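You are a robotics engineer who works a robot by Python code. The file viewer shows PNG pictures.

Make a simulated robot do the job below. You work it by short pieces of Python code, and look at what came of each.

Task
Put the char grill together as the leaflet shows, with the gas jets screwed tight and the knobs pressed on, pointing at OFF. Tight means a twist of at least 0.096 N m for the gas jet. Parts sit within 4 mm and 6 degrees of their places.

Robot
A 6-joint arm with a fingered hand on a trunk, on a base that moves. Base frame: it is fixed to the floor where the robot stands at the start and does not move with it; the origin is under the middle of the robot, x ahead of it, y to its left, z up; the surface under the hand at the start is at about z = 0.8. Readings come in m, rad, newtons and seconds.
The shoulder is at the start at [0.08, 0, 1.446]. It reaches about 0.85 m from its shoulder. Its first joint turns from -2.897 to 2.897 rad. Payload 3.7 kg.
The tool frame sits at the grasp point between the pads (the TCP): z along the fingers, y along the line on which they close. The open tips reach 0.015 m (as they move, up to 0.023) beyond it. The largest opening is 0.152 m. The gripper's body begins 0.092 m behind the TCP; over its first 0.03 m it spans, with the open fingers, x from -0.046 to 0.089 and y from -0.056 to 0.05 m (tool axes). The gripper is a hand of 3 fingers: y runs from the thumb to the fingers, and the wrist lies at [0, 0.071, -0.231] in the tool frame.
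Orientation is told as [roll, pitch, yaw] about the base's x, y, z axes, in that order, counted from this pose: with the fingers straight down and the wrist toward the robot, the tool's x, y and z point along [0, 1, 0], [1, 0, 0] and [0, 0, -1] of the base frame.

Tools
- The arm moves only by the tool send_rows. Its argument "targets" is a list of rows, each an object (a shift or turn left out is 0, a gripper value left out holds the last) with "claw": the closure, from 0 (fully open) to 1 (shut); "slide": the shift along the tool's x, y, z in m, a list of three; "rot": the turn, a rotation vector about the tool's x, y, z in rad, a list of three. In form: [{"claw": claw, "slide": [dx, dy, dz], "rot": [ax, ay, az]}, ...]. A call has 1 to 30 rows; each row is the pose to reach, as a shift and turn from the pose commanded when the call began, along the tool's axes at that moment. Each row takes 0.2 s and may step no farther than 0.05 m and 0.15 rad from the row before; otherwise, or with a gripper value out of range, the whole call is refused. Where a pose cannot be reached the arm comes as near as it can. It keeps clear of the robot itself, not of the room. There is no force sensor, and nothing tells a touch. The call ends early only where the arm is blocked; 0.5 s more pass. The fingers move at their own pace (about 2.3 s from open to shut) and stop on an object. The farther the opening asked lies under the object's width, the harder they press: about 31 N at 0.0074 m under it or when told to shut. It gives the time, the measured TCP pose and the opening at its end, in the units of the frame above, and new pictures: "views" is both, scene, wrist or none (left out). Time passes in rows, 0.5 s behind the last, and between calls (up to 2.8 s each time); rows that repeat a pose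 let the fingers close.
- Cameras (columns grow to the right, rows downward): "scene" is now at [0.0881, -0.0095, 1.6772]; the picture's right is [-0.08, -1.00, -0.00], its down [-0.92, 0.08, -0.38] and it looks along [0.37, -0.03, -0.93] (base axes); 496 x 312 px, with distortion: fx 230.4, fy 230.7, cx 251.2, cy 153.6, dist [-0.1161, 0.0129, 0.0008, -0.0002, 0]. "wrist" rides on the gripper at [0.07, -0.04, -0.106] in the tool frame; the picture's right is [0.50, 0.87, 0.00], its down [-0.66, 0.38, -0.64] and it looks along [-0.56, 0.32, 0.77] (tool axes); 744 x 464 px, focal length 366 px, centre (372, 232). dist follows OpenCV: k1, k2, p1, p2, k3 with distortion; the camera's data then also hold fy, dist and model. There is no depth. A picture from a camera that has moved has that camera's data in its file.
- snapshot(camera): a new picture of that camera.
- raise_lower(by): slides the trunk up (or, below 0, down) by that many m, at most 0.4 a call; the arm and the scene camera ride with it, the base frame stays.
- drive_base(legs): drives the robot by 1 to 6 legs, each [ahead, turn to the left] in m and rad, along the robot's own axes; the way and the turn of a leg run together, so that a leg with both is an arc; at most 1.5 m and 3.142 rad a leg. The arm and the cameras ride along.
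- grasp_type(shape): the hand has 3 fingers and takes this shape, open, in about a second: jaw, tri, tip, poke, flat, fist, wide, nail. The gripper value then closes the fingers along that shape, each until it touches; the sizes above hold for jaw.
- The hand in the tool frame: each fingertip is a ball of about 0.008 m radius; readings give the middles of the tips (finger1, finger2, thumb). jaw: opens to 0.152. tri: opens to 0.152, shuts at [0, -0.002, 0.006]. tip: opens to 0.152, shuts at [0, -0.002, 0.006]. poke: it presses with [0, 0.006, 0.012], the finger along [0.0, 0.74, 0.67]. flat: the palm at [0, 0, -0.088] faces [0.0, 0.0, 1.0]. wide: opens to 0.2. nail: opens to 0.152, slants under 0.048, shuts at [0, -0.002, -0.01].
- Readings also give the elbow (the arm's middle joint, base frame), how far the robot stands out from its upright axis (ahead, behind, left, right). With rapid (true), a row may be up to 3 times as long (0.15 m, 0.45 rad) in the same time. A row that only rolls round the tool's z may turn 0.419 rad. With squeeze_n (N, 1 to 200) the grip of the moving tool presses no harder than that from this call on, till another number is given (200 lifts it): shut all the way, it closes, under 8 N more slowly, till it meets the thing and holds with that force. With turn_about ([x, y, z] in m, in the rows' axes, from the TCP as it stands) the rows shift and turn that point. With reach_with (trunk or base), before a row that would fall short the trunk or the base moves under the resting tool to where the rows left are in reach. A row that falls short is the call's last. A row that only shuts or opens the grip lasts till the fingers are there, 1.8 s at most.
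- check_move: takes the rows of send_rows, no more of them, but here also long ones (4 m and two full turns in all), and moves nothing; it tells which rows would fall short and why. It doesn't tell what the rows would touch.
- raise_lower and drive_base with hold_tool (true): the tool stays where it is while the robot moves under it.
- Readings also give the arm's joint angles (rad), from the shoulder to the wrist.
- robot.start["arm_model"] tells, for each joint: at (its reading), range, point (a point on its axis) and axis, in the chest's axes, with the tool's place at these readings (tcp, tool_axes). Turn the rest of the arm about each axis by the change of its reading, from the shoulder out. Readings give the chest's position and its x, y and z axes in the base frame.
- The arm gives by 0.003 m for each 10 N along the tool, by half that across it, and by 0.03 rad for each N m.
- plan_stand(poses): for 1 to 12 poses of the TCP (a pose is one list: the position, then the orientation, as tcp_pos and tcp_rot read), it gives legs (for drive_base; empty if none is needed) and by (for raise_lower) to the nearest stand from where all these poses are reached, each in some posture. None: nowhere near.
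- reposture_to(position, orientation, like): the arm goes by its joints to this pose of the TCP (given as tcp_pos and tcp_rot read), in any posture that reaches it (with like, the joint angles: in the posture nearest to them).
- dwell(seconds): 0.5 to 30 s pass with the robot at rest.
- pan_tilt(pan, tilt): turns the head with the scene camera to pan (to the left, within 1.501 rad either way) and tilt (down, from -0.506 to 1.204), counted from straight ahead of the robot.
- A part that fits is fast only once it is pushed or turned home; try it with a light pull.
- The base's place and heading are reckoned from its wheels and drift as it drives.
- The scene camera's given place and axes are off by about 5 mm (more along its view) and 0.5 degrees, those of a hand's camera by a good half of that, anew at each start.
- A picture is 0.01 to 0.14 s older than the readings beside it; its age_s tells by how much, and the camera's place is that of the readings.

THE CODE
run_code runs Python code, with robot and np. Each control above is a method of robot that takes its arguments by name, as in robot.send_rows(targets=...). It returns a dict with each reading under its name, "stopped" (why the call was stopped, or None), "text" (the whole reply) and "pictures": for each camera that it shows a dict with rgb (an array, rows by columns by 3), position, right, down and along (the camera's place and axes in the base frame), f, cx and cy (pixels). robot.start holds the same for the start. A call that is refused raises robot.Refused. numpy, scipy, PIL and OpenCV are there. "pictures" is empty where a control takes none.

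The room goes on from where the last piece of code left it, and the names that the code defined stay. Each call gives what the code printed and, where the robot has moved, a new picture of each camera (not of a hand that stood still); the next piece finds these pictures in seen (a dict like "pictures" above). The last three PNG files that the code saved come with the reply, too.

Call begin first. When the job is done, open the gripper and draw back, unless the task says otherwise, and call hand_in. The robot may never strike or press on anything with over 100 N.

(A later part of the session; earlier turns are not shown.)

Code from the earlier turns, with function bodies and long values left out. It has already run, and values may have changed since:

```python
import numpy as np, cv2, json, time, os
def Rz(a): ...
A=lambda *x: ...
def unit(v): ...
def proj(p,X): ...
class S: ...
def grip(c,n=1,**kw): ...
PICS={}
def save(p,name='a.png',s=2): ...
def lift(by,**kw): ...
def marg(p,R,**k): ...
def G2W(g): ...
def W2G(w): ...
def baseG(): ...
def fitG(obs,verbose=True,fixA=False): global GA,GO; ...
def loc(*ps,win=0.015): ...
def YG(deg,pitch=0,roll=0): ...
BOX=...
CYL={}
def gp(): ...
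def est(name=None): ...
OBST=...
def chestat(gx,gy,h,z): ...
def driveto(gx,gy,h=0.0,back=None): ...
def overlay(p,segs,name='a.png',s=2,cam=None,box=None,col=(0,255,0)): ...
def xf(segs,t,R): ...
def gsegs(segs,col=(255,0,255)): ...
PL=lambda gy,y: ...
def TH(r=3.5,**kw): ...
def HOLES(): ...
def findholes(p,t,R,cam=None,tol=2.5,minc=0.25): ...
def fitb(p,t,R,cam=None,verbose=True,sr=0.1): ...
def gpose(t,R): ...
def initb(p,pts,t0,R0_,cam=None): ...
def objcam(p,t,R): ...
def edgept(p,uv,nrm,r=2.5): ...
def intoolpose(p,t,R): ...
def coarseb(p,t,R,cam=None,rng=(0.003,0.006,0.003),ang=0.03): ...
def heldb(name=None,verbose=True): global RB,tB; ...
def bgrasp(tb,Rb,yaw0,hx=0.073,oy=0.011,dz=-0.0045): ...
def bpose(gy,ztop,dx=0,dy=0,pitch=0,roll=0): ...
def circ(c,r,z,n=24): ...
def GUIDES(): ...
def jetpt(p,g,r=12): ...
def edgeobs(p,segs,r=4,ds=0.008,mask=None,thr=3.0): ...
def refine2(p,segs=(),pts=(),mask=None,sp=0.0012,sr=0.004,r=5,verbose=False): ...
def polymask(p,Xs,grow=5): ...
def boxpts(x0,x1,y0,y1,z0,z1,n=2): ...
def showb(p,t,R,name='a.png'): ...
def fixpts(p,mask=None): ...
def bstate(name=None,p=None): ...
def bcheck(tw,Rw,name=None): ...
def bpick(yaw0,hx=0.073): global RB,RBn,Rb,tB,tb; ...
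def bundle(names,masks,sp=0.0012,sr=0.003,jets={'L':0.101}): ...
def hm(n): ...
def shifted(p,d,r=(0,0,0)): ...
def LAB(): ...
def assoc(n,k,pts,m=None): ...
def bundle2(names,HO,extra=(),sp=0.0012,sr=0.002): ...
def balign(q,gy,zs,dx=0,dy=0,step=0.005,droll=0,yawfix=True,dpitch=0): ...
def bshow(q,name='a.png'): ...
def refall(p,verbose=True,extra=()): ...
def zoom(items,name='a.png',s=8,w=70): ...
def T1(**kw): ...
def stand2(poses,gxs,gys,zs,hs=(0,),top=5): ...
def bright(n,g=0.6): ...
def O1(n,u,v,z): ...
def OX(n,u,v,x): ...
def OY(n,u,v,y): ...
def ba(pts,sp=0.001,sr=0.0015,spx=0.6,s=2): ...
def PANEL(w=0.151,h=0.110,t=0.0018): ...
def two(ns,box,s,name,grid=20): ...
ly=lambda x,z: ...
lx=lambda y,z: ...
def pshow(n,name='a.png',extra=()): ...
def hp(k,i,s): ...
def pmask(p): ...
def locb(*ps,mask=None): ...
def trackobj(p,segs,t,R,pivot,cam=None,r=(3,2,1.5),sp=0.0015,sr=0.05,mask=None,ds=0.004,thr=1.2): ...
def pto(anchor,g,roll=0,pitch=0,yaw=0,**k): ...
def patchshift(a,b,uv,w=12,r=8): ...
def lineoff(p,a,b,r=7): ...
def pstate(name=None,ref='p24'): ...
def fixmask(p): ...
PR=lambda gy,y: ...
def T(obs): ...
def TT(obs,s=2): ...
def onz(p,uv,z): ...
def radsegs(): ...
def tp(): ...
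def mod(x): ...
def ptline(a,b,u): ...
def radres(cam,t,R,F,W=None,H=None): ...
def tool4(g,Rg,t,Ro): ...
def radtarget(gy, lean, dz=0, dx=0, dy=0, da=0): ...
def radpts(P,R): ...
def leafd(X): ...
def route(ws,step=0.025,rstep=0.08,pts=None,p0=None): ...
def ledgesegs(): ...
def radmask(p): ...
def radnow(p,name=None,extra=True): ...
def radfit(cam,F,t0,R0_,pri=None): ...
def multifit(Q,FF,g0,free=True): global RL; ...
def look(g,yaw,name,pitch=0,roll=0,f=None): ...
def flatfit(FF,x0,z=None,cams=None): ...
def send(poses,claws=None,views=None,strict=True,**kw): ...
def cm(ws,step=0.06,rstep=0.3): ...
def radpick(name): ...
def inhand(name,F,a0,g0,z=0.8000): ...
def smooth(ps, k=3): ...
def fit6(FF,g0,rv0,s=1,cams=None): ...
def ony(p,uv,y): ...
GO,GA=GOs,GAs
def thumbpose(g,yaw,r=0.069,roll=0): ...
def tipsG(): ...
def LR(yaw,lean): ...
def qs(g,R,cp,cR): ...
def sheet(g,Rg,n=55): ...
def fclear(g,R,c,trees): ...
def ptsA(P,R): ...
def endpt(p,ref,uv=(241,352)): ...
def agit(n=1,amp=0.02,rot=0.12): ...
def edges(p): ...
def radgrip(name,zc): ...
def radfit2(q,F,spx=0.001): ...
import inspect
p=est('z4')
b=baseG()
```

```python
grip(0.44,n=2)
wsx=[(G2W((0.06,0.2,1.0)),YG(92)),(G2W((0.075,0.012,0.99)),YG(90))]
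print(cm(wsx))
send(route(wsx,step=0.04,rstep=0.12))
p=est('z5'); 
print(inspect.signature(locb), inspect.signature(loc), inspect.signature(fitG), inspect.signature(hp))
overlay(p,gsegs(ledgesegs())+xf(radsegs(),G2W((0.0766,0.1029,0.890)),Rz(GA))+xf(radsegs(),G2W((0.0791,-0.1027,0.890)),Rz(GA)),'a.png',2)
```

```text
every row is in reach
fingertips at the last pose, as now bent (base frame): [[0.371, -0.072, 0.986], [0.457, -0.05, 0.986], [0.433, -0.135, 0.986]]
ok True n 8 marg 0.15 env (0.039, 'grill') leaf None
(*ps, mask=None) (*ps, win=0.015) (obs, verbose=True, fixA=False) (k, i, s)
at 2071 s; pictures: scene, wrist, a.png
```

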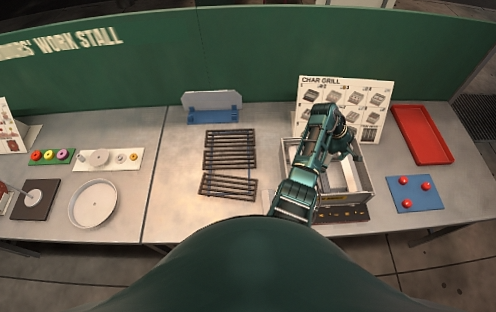

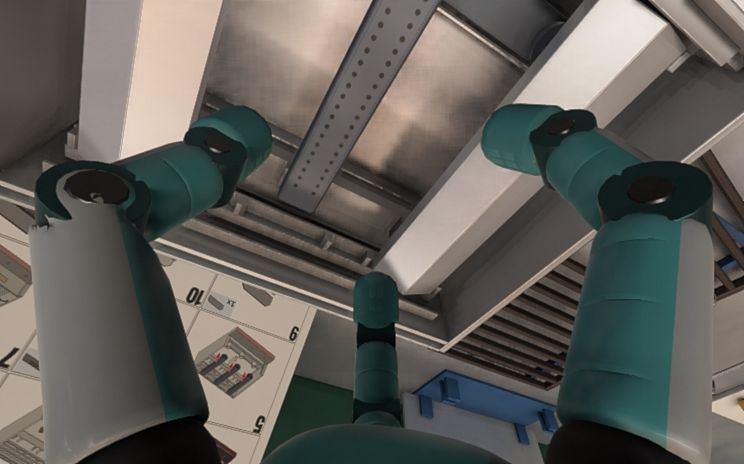

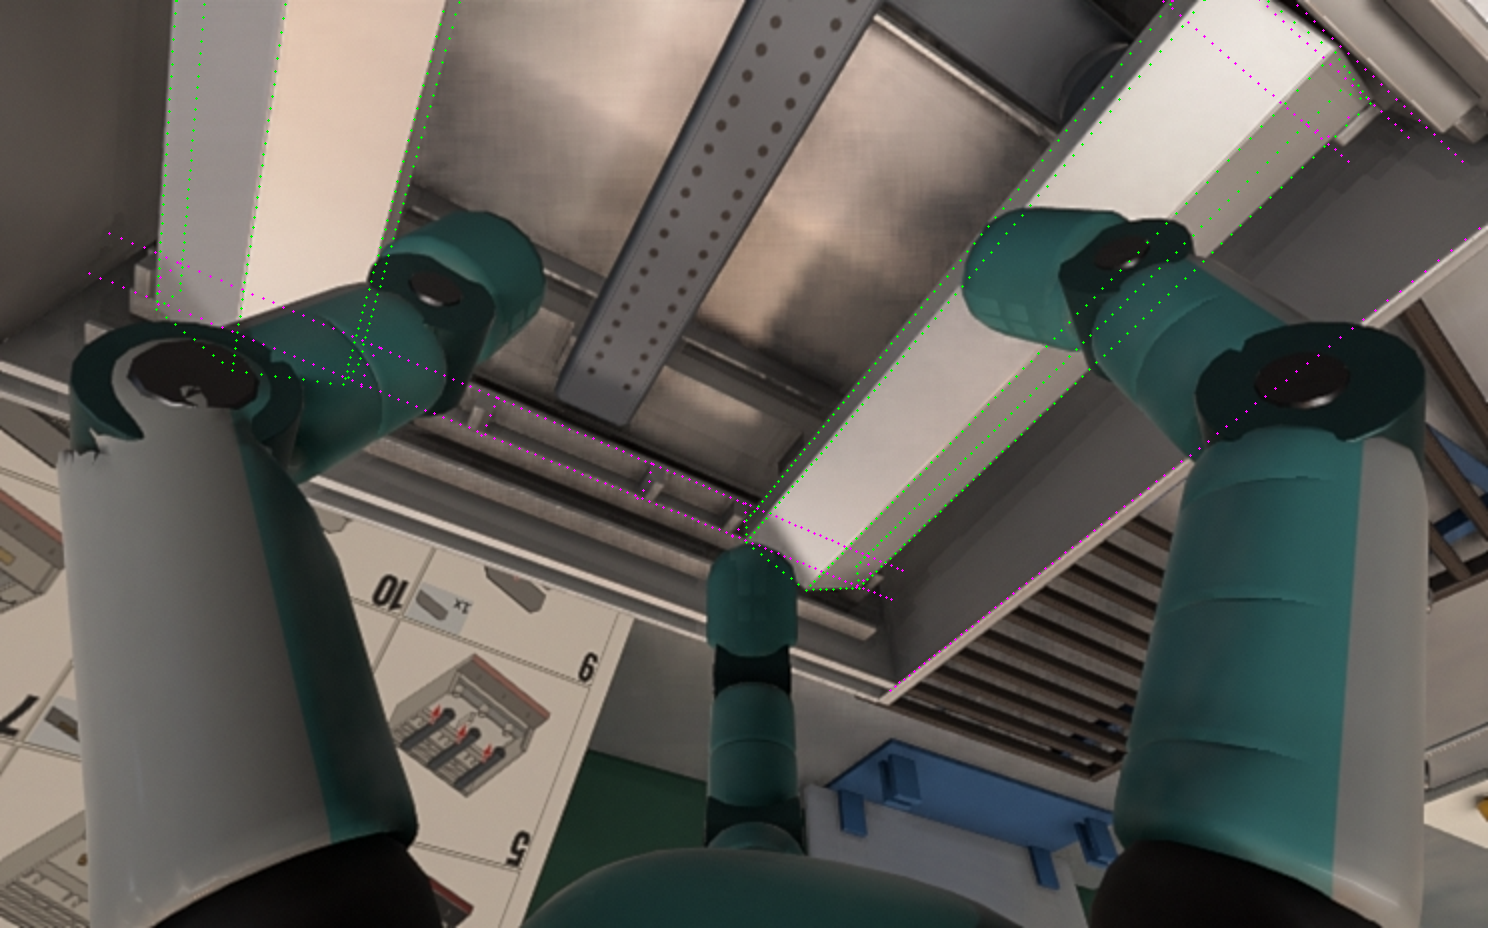

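```python
print(GO,GA)
locb(p); print(GO,GA)
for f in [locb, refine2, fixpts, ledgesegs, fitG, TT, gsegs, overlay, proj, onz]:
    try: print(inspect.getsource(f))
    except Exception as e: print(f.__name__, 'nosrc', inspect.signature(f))
print(BOX, CYL, OBST)
```

```text
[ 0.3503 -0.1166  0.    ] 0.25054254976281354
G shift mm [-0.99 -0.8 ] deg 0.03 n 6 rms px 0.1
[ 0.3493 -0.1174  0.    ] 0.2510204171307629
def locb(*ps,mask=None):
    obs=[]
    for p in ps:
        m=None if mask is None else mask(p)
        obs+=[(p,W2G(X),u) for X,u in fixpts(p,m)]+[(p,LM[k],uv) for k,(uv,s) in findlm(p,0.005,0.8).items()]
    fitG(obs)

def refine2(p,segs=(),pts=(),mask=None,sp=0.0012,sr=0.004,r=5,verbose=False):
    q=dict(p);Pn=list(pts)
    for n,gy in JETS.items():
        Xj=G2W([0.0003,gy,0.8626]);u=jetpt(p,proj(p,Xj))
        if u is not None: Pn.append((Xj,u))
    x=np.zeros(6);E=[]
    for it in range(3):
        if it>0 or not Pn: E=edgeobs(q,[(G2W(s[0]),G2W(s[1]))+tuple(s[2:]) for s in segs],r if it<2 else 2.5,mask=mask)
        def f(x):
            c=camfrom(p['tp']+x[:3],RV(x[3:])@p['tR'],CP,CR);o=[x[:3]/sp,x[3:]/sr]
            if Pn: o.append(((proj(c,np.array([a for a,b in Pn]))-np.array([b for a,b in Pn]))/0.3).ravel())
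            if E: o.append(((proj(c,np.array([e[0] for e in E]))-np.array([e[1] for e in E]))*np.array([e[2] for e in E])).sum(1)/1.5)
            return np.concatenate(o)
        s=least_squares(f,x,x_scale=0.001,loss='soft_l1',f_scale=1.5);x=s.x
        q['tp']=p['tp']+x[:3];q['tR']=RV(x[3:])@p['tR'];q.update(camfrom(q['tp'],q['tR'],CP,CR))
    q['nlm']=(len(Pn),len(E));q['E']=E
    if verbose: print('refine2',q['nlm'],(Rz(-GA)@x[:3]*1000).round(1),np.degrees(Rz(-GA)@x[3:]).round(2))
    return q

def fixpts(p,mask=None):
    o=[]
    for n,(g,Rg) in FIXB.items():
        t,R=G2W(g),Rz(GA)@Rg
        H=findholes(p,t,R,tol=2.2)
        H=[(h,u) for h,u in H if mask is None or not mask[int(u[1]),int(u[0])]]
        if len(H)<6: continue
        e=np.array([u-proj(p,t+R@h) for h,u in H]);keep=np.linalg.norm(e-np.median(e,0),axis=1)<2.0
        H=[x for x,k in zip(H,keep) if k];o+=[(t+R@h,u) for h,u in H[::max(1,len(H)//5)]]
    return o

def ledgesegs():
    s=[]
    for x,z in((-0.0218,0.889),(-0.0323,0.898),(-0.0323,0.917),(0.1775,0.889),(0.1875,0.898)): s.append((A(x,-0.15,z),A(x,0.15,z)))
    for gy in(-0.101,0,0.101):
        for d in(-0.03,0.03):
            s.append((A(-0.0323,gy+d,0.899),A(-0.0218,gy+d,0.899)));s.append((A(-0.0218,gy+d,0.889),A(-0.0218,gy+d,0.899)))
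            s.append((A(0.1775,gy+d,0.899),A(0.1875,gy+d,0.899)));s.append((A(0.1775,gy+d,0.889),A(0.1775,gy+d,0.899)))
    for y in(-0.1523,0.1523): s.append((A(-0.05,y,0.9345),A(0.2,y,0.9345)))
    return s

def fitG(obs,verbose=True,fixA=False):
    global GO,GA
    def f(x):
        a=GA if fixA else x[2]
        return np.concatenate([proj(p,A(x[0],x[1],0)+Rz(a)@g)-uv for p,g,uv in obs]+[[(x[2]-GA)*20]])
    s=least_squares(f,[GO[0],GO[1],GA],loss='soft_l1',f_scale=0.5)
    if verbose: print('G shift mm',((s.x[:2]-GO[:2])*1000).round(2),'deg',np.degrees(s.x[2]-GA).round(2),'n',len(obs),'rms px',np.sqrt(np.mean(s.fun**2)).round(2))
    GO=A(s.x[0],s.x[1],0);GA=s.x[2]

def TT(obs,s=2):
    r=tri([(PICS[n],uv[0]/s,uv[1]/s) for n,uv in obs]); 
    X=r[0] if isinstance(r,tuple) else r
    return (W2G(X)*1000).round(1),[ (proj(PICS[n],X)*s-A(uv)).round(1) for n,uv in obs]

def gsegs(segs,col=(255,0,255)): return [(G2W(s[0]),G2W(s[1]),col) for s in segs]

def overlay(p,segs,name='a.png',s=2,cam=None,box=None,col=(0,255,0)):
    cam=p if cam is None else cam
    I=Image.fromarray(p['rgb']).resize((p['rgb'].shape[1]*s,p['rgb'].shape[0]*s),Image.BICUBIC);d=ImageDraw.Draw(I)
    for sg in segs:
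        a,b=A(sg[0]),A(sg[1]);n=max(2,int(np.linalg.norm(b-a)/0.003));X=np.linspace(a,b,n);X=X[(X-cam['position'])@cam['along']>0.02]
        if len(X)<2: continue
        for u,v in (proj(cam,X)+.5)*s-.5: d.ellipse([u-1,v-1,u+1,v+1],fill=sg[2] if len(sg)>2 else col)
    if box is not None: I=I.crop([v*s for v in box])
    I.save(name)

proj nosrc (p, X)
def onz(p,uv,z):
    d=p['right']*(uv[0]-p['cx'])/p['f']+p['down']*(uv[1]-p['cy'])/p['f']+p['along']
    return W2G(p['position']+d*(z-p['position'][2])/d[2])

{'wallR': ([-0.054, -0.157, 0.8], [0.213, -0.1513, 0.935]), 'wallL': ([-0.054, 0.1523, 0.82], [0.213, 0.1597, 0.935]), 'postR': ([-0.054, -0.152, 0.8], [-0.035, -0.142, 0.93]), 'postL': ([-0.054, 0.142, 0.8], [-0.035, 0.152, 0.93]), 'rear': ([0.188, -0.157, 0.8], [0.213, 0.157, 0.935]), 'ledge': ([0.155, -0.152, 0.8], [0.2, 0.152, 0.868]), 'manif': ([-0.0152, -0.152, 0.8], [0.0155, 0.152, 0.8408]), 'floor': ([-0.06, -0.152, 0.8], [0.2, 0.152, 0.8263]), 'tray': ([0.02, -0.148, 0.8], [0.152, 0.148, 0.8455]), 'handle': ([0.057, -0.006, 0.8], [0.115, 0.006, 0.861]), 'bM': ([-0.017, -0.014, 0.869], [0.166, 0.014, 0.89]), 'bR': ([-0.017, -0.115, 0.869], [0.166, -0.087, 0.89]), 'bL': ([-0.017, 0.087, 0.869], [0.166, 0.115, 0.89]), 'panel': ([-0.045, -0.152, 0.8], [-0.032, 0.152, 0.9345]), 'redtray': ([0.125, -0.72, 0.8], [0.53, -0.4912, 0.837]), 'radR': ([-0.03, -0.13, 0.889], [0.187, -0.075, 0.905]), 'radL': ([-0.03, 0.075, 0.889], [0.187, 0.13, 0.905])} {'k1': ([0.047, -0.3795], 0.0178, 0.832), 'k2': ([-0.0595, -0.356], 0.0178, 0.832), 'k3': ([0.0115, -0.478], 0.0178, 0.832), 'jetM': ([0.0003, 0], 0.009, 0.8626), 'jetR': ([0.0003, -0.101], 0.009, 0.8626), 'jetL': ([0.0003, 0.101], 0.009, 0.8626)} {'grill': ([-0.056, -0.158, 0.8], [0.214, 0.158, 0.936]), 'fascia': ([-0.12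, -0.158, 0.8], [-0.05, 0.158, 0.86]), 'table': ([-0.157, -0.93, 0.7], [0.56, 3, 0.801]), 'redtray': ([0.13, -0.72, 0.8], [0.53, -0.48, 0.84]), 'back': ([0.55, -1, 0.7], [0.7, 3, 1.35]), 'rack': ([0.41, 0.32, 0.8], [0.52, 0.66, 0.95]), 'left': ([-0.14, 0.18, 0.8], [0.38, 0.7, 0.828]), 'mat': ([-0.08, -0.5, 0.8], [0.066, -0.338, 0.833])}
at 2071 s; pictures: none, as the robot has not moved
```

```python
grip(0.1,n=2)
Q={}
def lookq(g,yaw,name,pitch=0,roll=0):
    p=look(g,yaw,name,pitch=pitch,roll=roll)
    if p is None: return None
    pts=fixpts(p)
    Q[name]=refine2(p,pts=pts,verbose=True) if len(pts)>=5 else p
    print(name,len(pts)); return p
lookq((0.075,0.012,0.99),90,'g1')
lookq((0.13,0.04,0.985),100,'g2')
save(PICS['g1'],'a.png',2);save(PICS['g2'],'b.png',2)
```

```text
ok True n 1 marg 0.56 env (0.039, 'grill') leaf None
refine2 (6, 0) [-1.2  0.1 -0.2] [ 0.02  0.04 -0.03]
g1 6
ok True n 2 marg 0.63 env (0.034, 'grill') leaf None
refine2 (6, 0) [-1.1  1.1 -0.3] [ 0.07  0.07 -0.05]
g2 6
at 2074 s; pictures: scene, wrist, a.png, b.png
```

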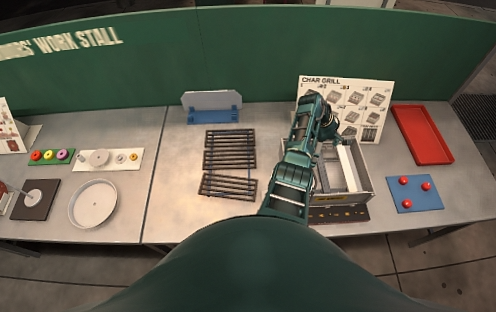

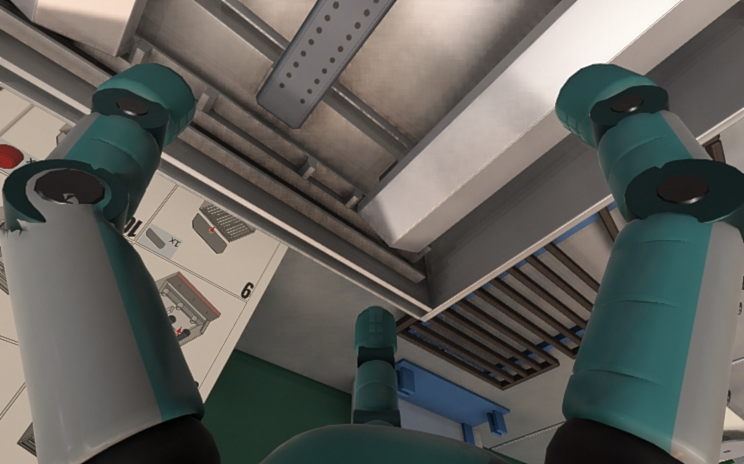

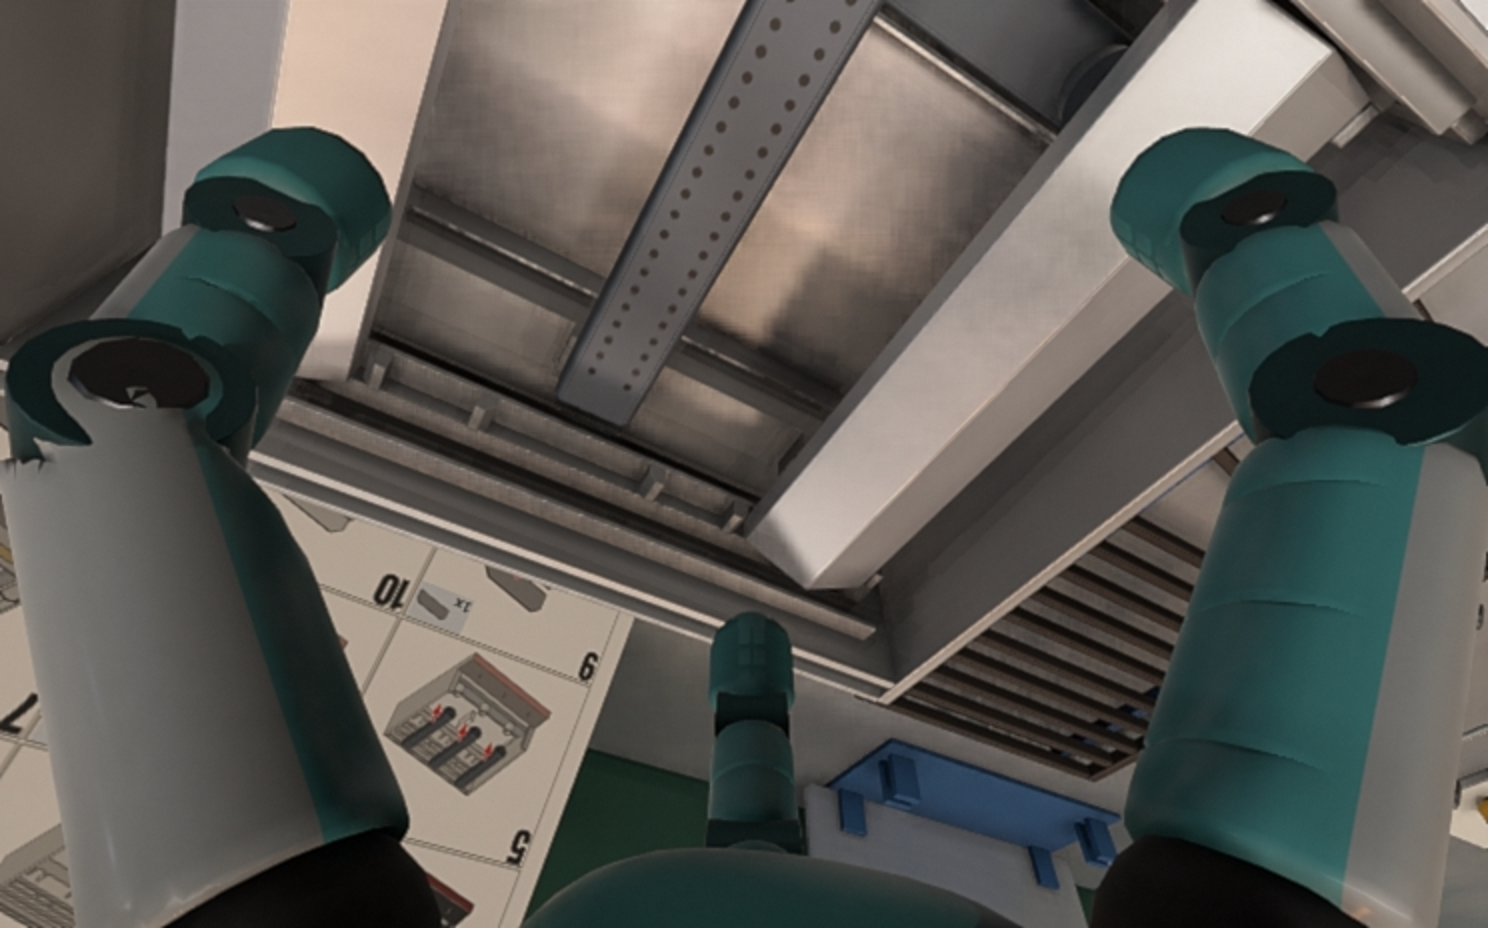

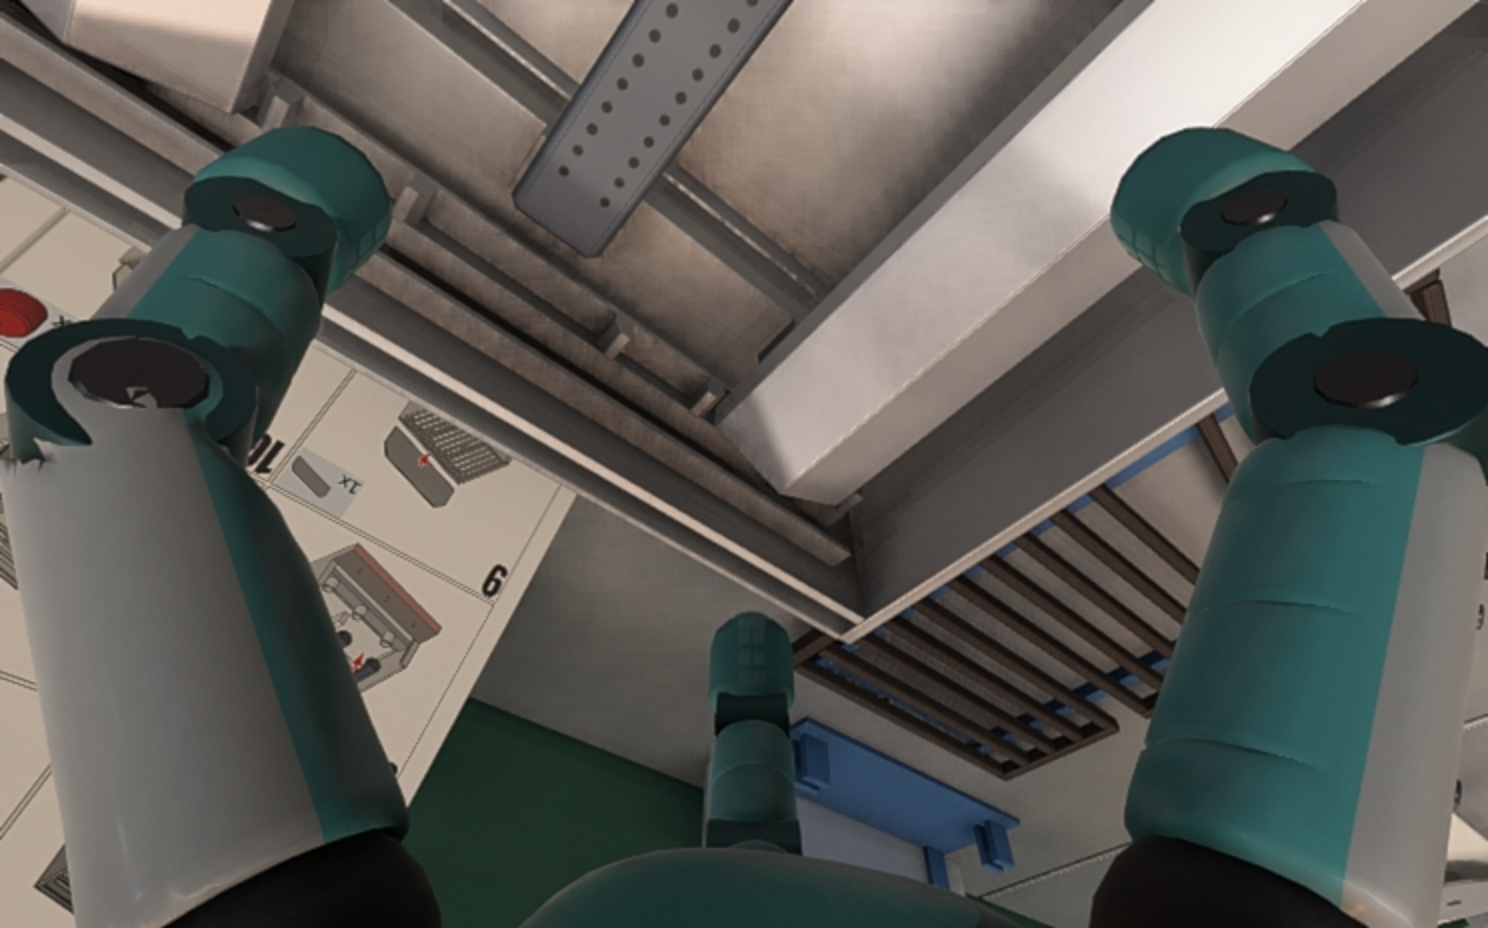

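```python
lookq((0.16,0.06,0.985),140,'g3')
lookq((0.06,0.04,0.99),150,'g4')
lookq((0.0,0.04,0.99),150,'g5')
save(PICS['g3'],'a.png',2);save(PICS['g4'],'b.png',2);save(PICS['g5'],'c.png',2)
```

```text
ok True n 6 marg 0.21 env (0.034, 'grill') leaf None
g3 0
path fails at 1 [ 0.4281 -0.049   0.9883] [0.     0.     2.8108] None [ 0.4094  0.5948  0.      1.2018 -0.137  -1.1127 -2.929 ]
ok False n 3 marg -0.11 env None leaf None
path fails at 2 [ 0.3994 -0.055   0.988 ] [0.     0.     2.7992] None [ 0.4428  0.5047  0.      1.3646 -0.1018 -1.1797 -2.9858]
ok False n 5 marg -0.12 env None leaf None
at 2075 s; pictures: scene, wrist, a.png, b.png, c.png
```

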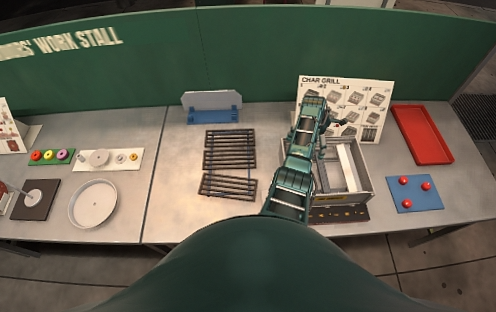

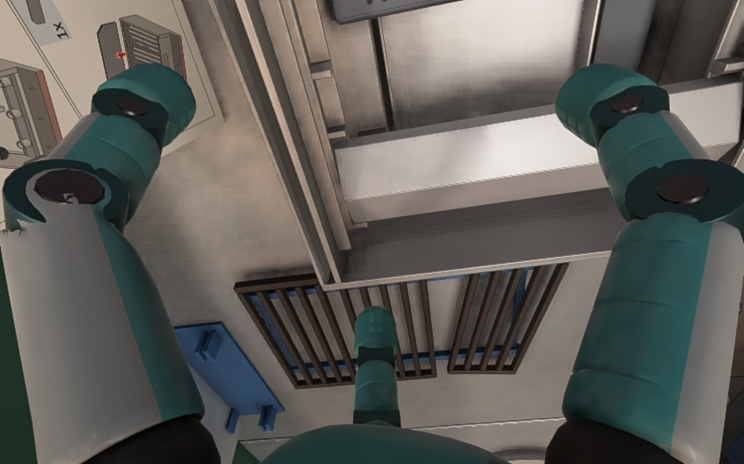

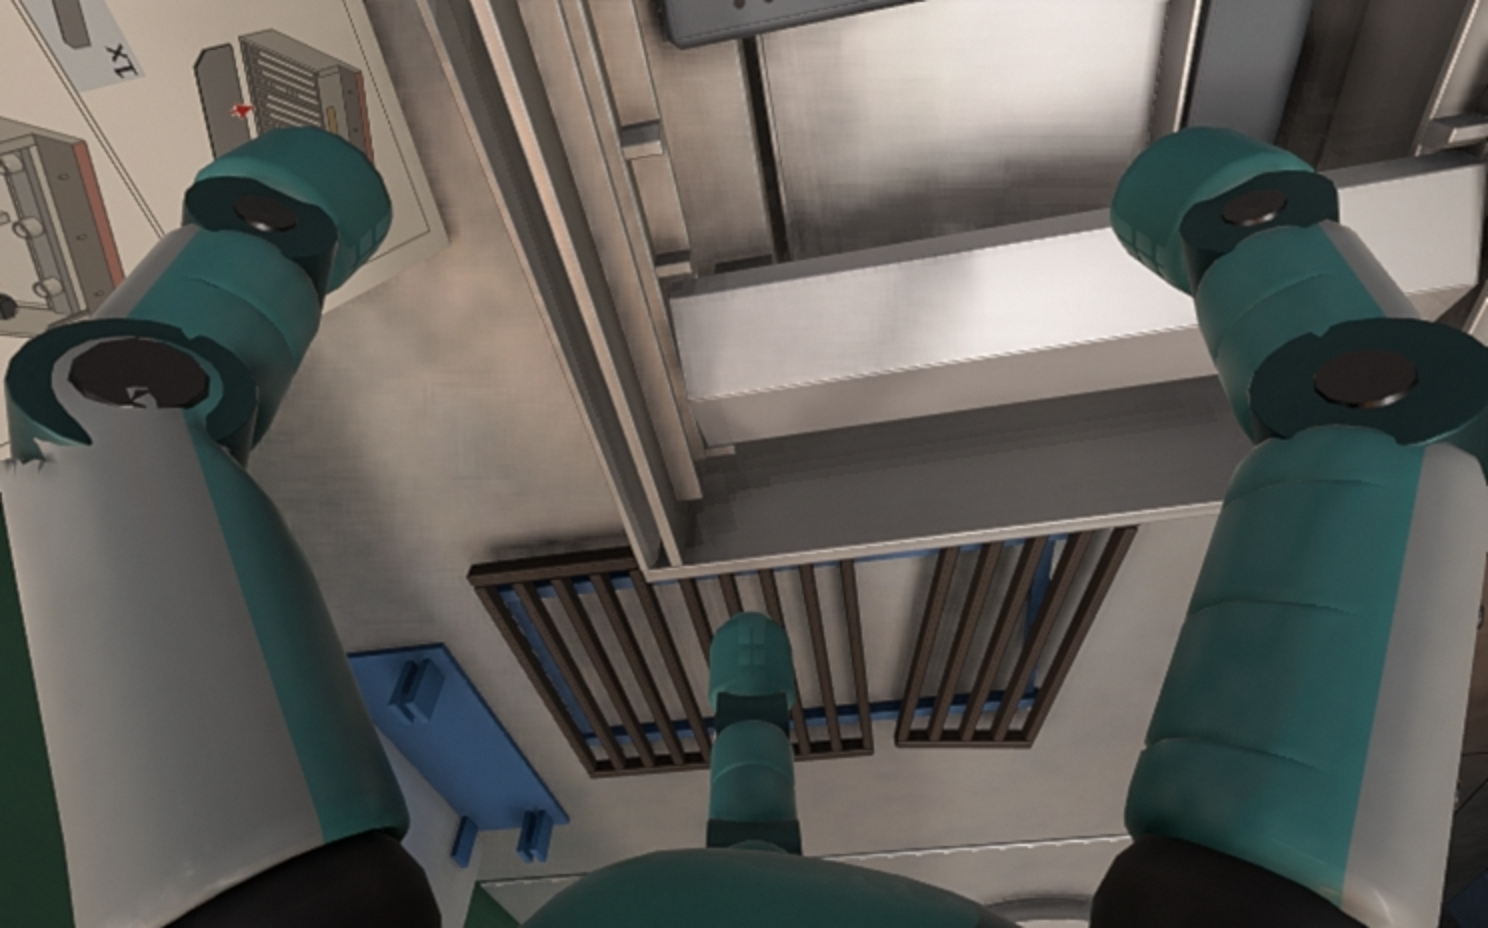

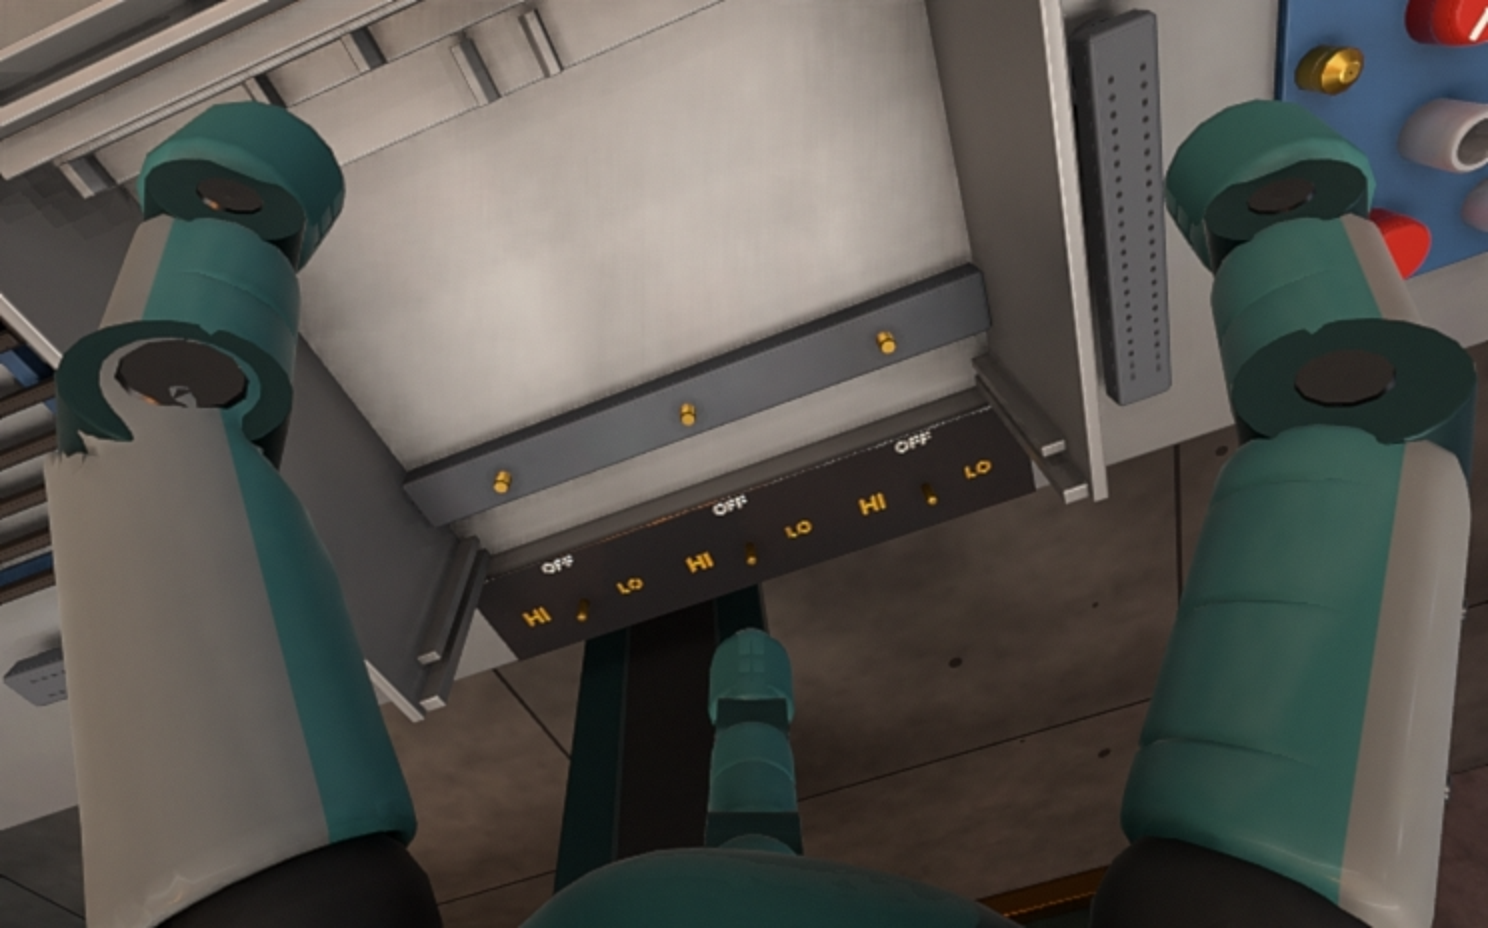

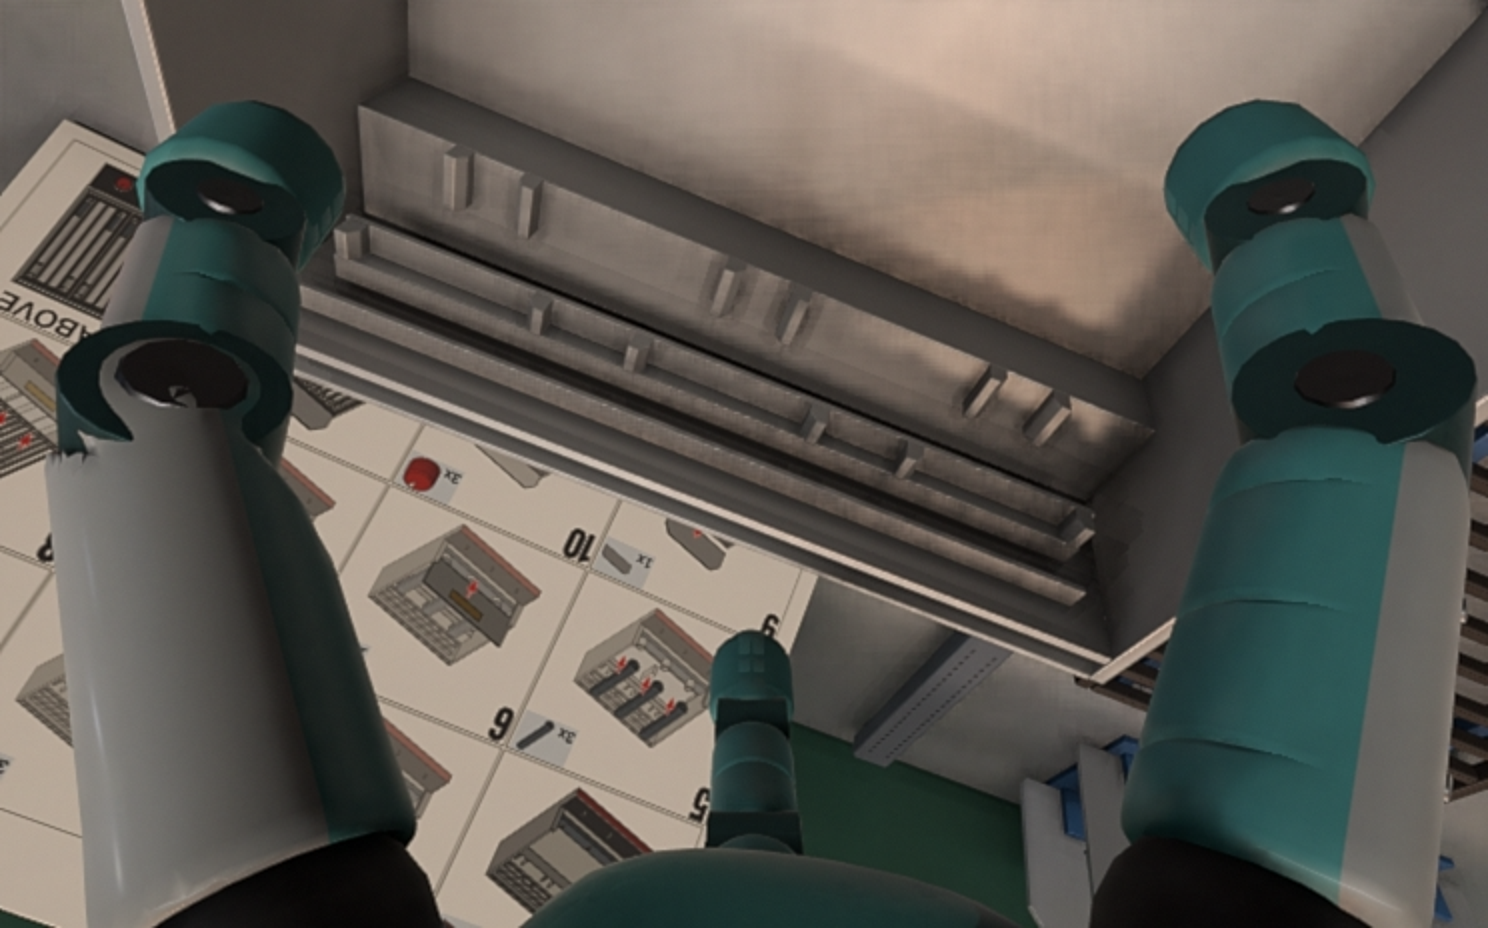

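```python
lookq((0.16,0.02,0.995),135,'h3')
lookq((0.05,0.03,0.99),132,'h4')
lookq((-0.02,0.03,0.99),130,'h5')
for n,f in (('h3','a.png'),('h4','b.png'),('h5','c.png')):
    if n in Q: save(PICS[n],f,2)
```

```text
ok True n 2 marg 0.23 env (0.039, 'grill') leaf None
refine2 (5, 0) [-1.2 -0.5 -0. ] [-0.03  0.07 -0.05]
h3 5
ok True n 3 marg 0.15 env (0.039, 'grill') leaf None
refine2 (6, 0) [-0.4 -0.2  0.1] [-0.01 -0.03 -0.09]
h4 6
ok True n 2 marg 0.08 env (0.039, 'grill') leaf None
refine2 (6, 0) [0.3 0.2 0.2] [ 0.02 -0.04 -0.  ]
h5 6
at 2079 s; pictures: scene, wrist, a.png, b.png, c.png
```

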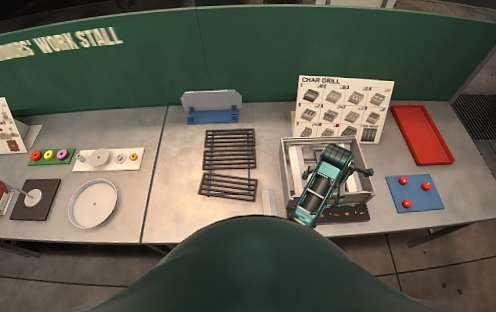

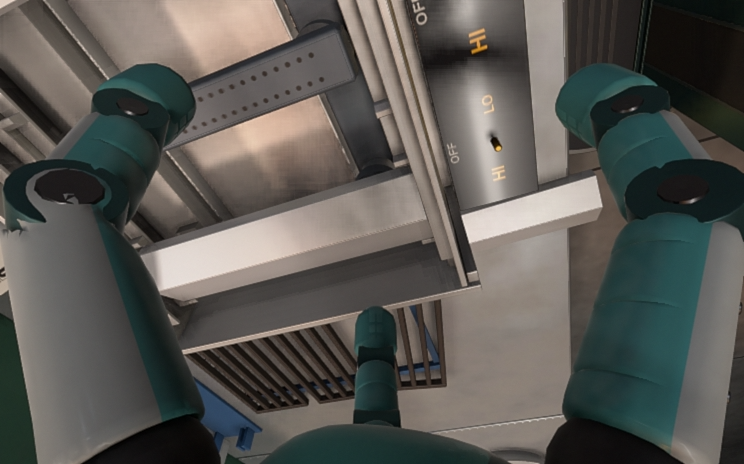

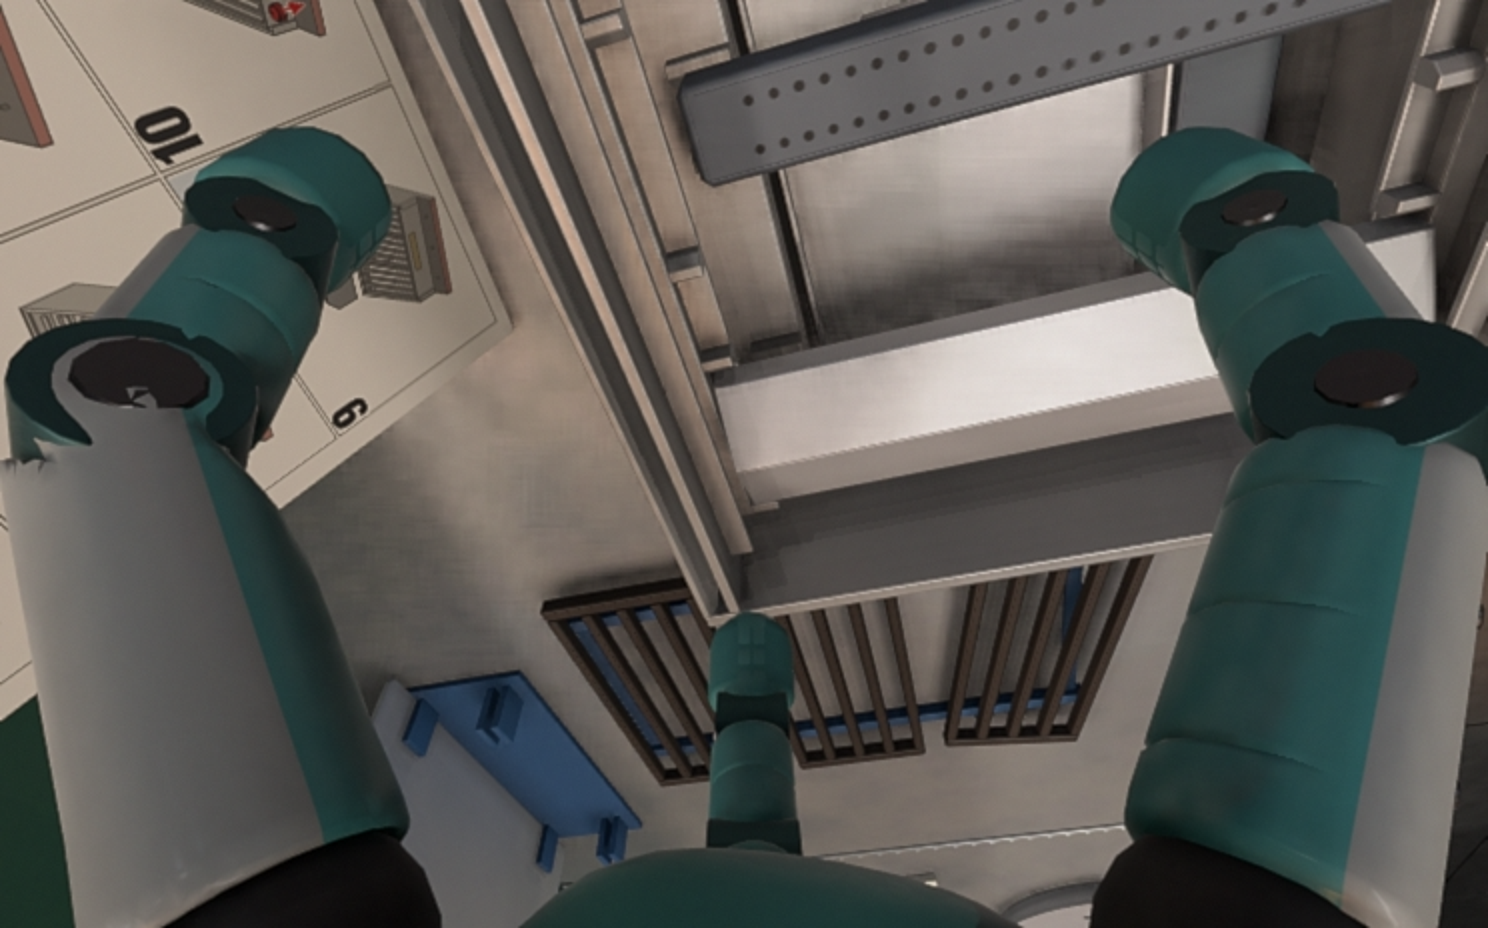

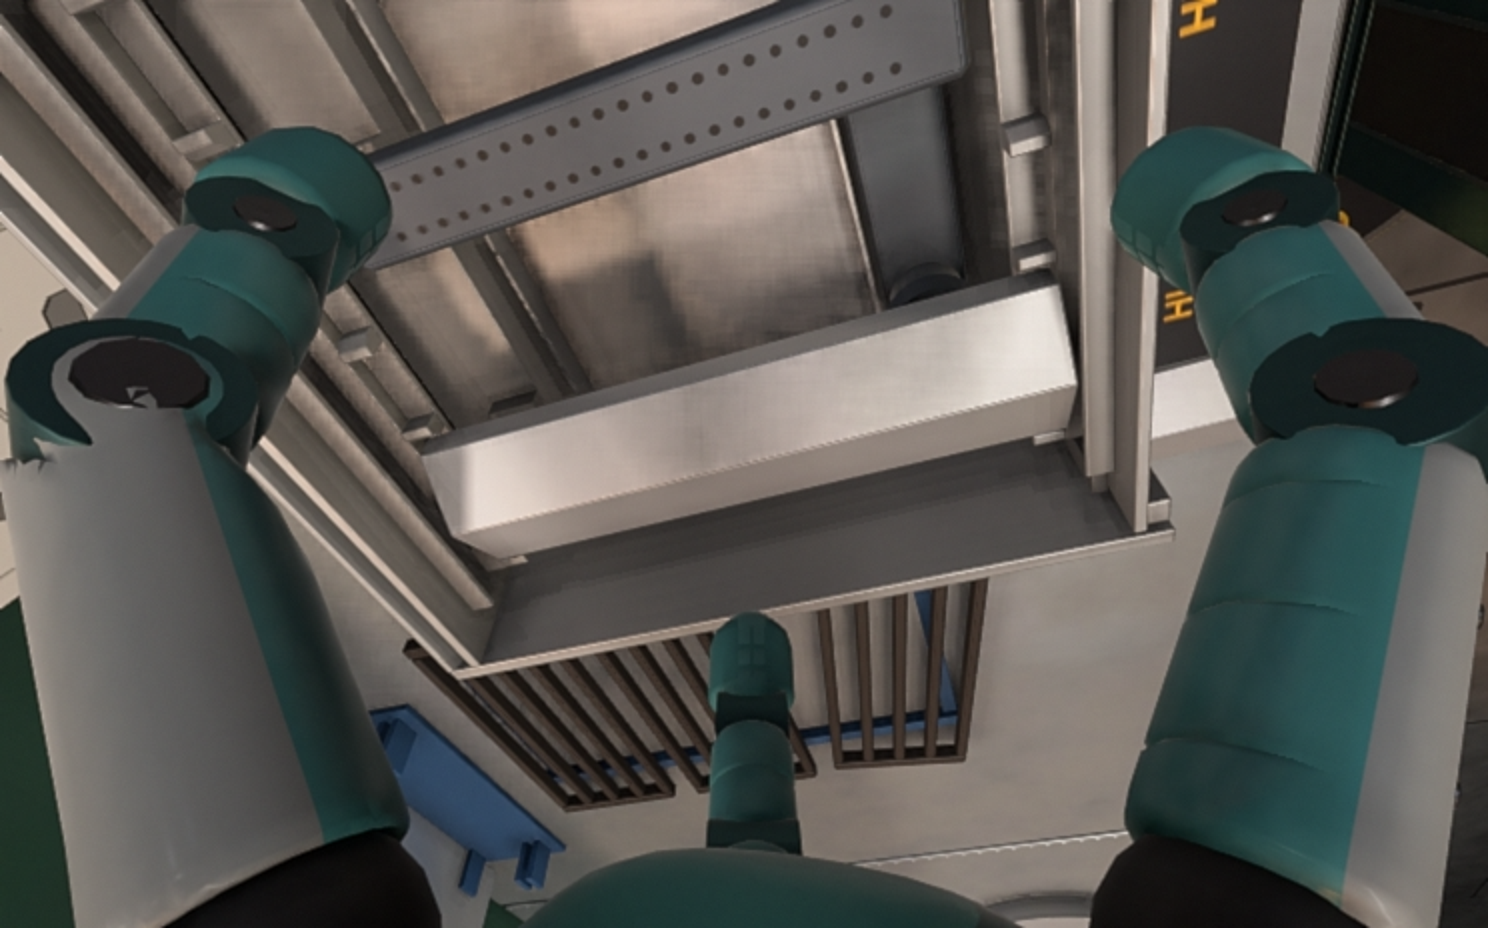

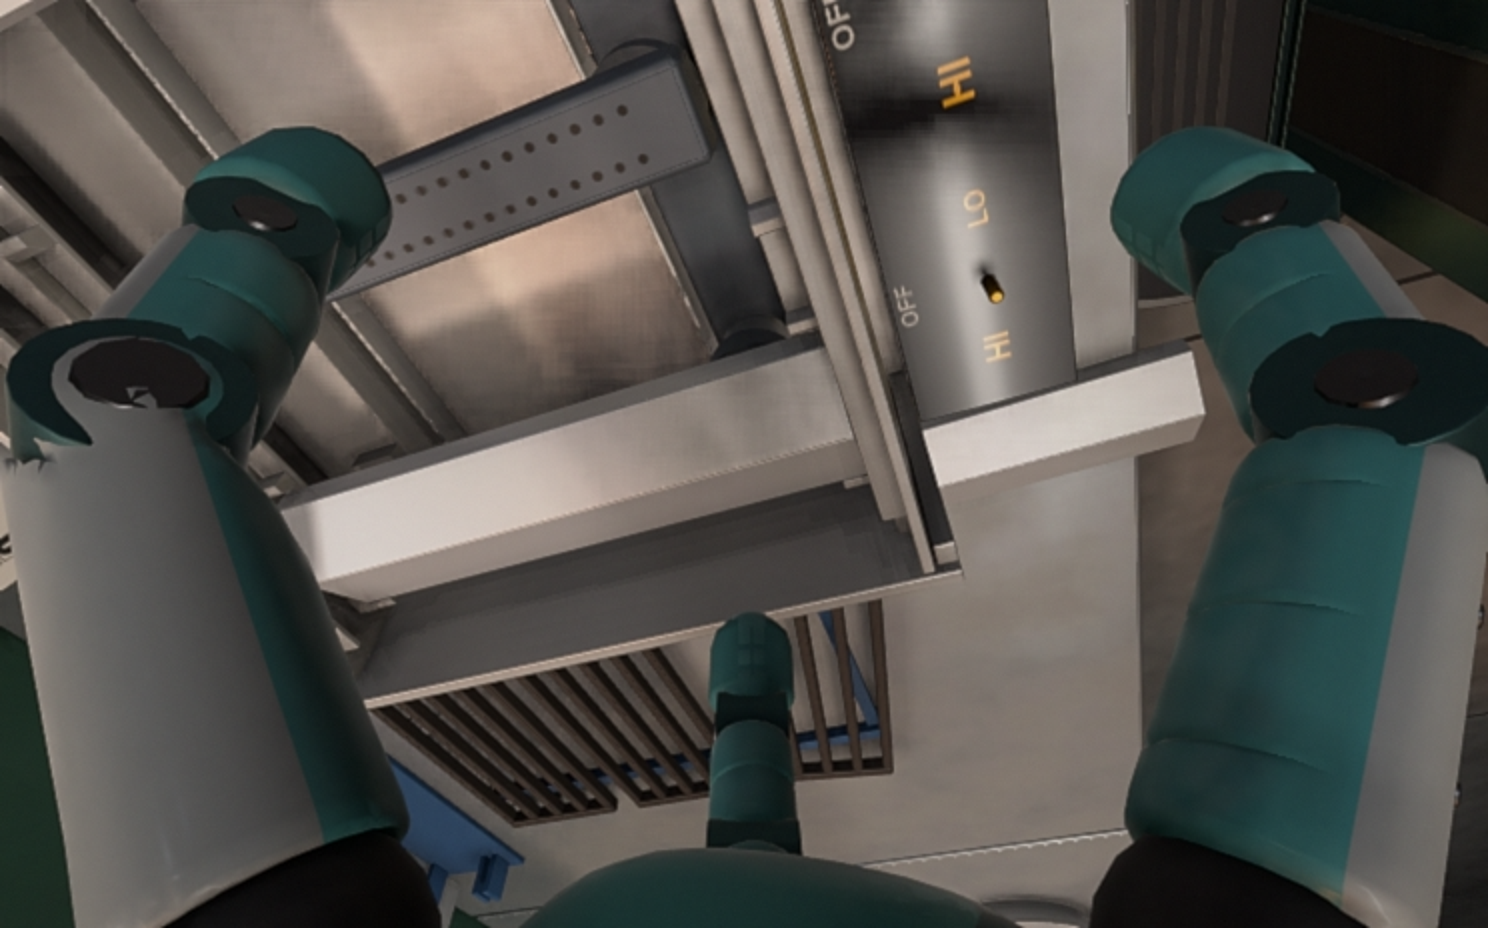

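```python
def camG(q):
    R=Rz(-GA);c=dict(q);c['position']=W2G(q['position'])
    for k in('right','down','along'): c[k]=R@A(q[k])
    return c
QG={n:camG(q) for n,q in Q.items()}
def TG(obs,s=2):
    M=np.zeros((3,3));b=np.zeros(3)
    for n,uv in obs:
        p=QG[n];u,v=(A(uv)+.5)/s-.5
        d=unit(p['right']*(u-p['cx'])/p['f']+p['down']*(v-p['cy'])/p['f']+p['along']);P=np.eye(3)-np.outer(d,d);M+=P;b+=P@p['position']
    X=np.linalg.solve(M,b)
    return (X*1000).round(1),[(((proj(QG[n],X)+.5)*s-.5)-A(uv)).round(1).tolist() for n,uv in obs]
zoom([('g1',(440,335)),('g2',(425,300)),('g3',(335,270)),('h3',(363,290)),('h4',(238,320)),('h4',(565,250))],'a.png',s=8,w=40)
```

```text
at 2079 s; pictures: a.png
```

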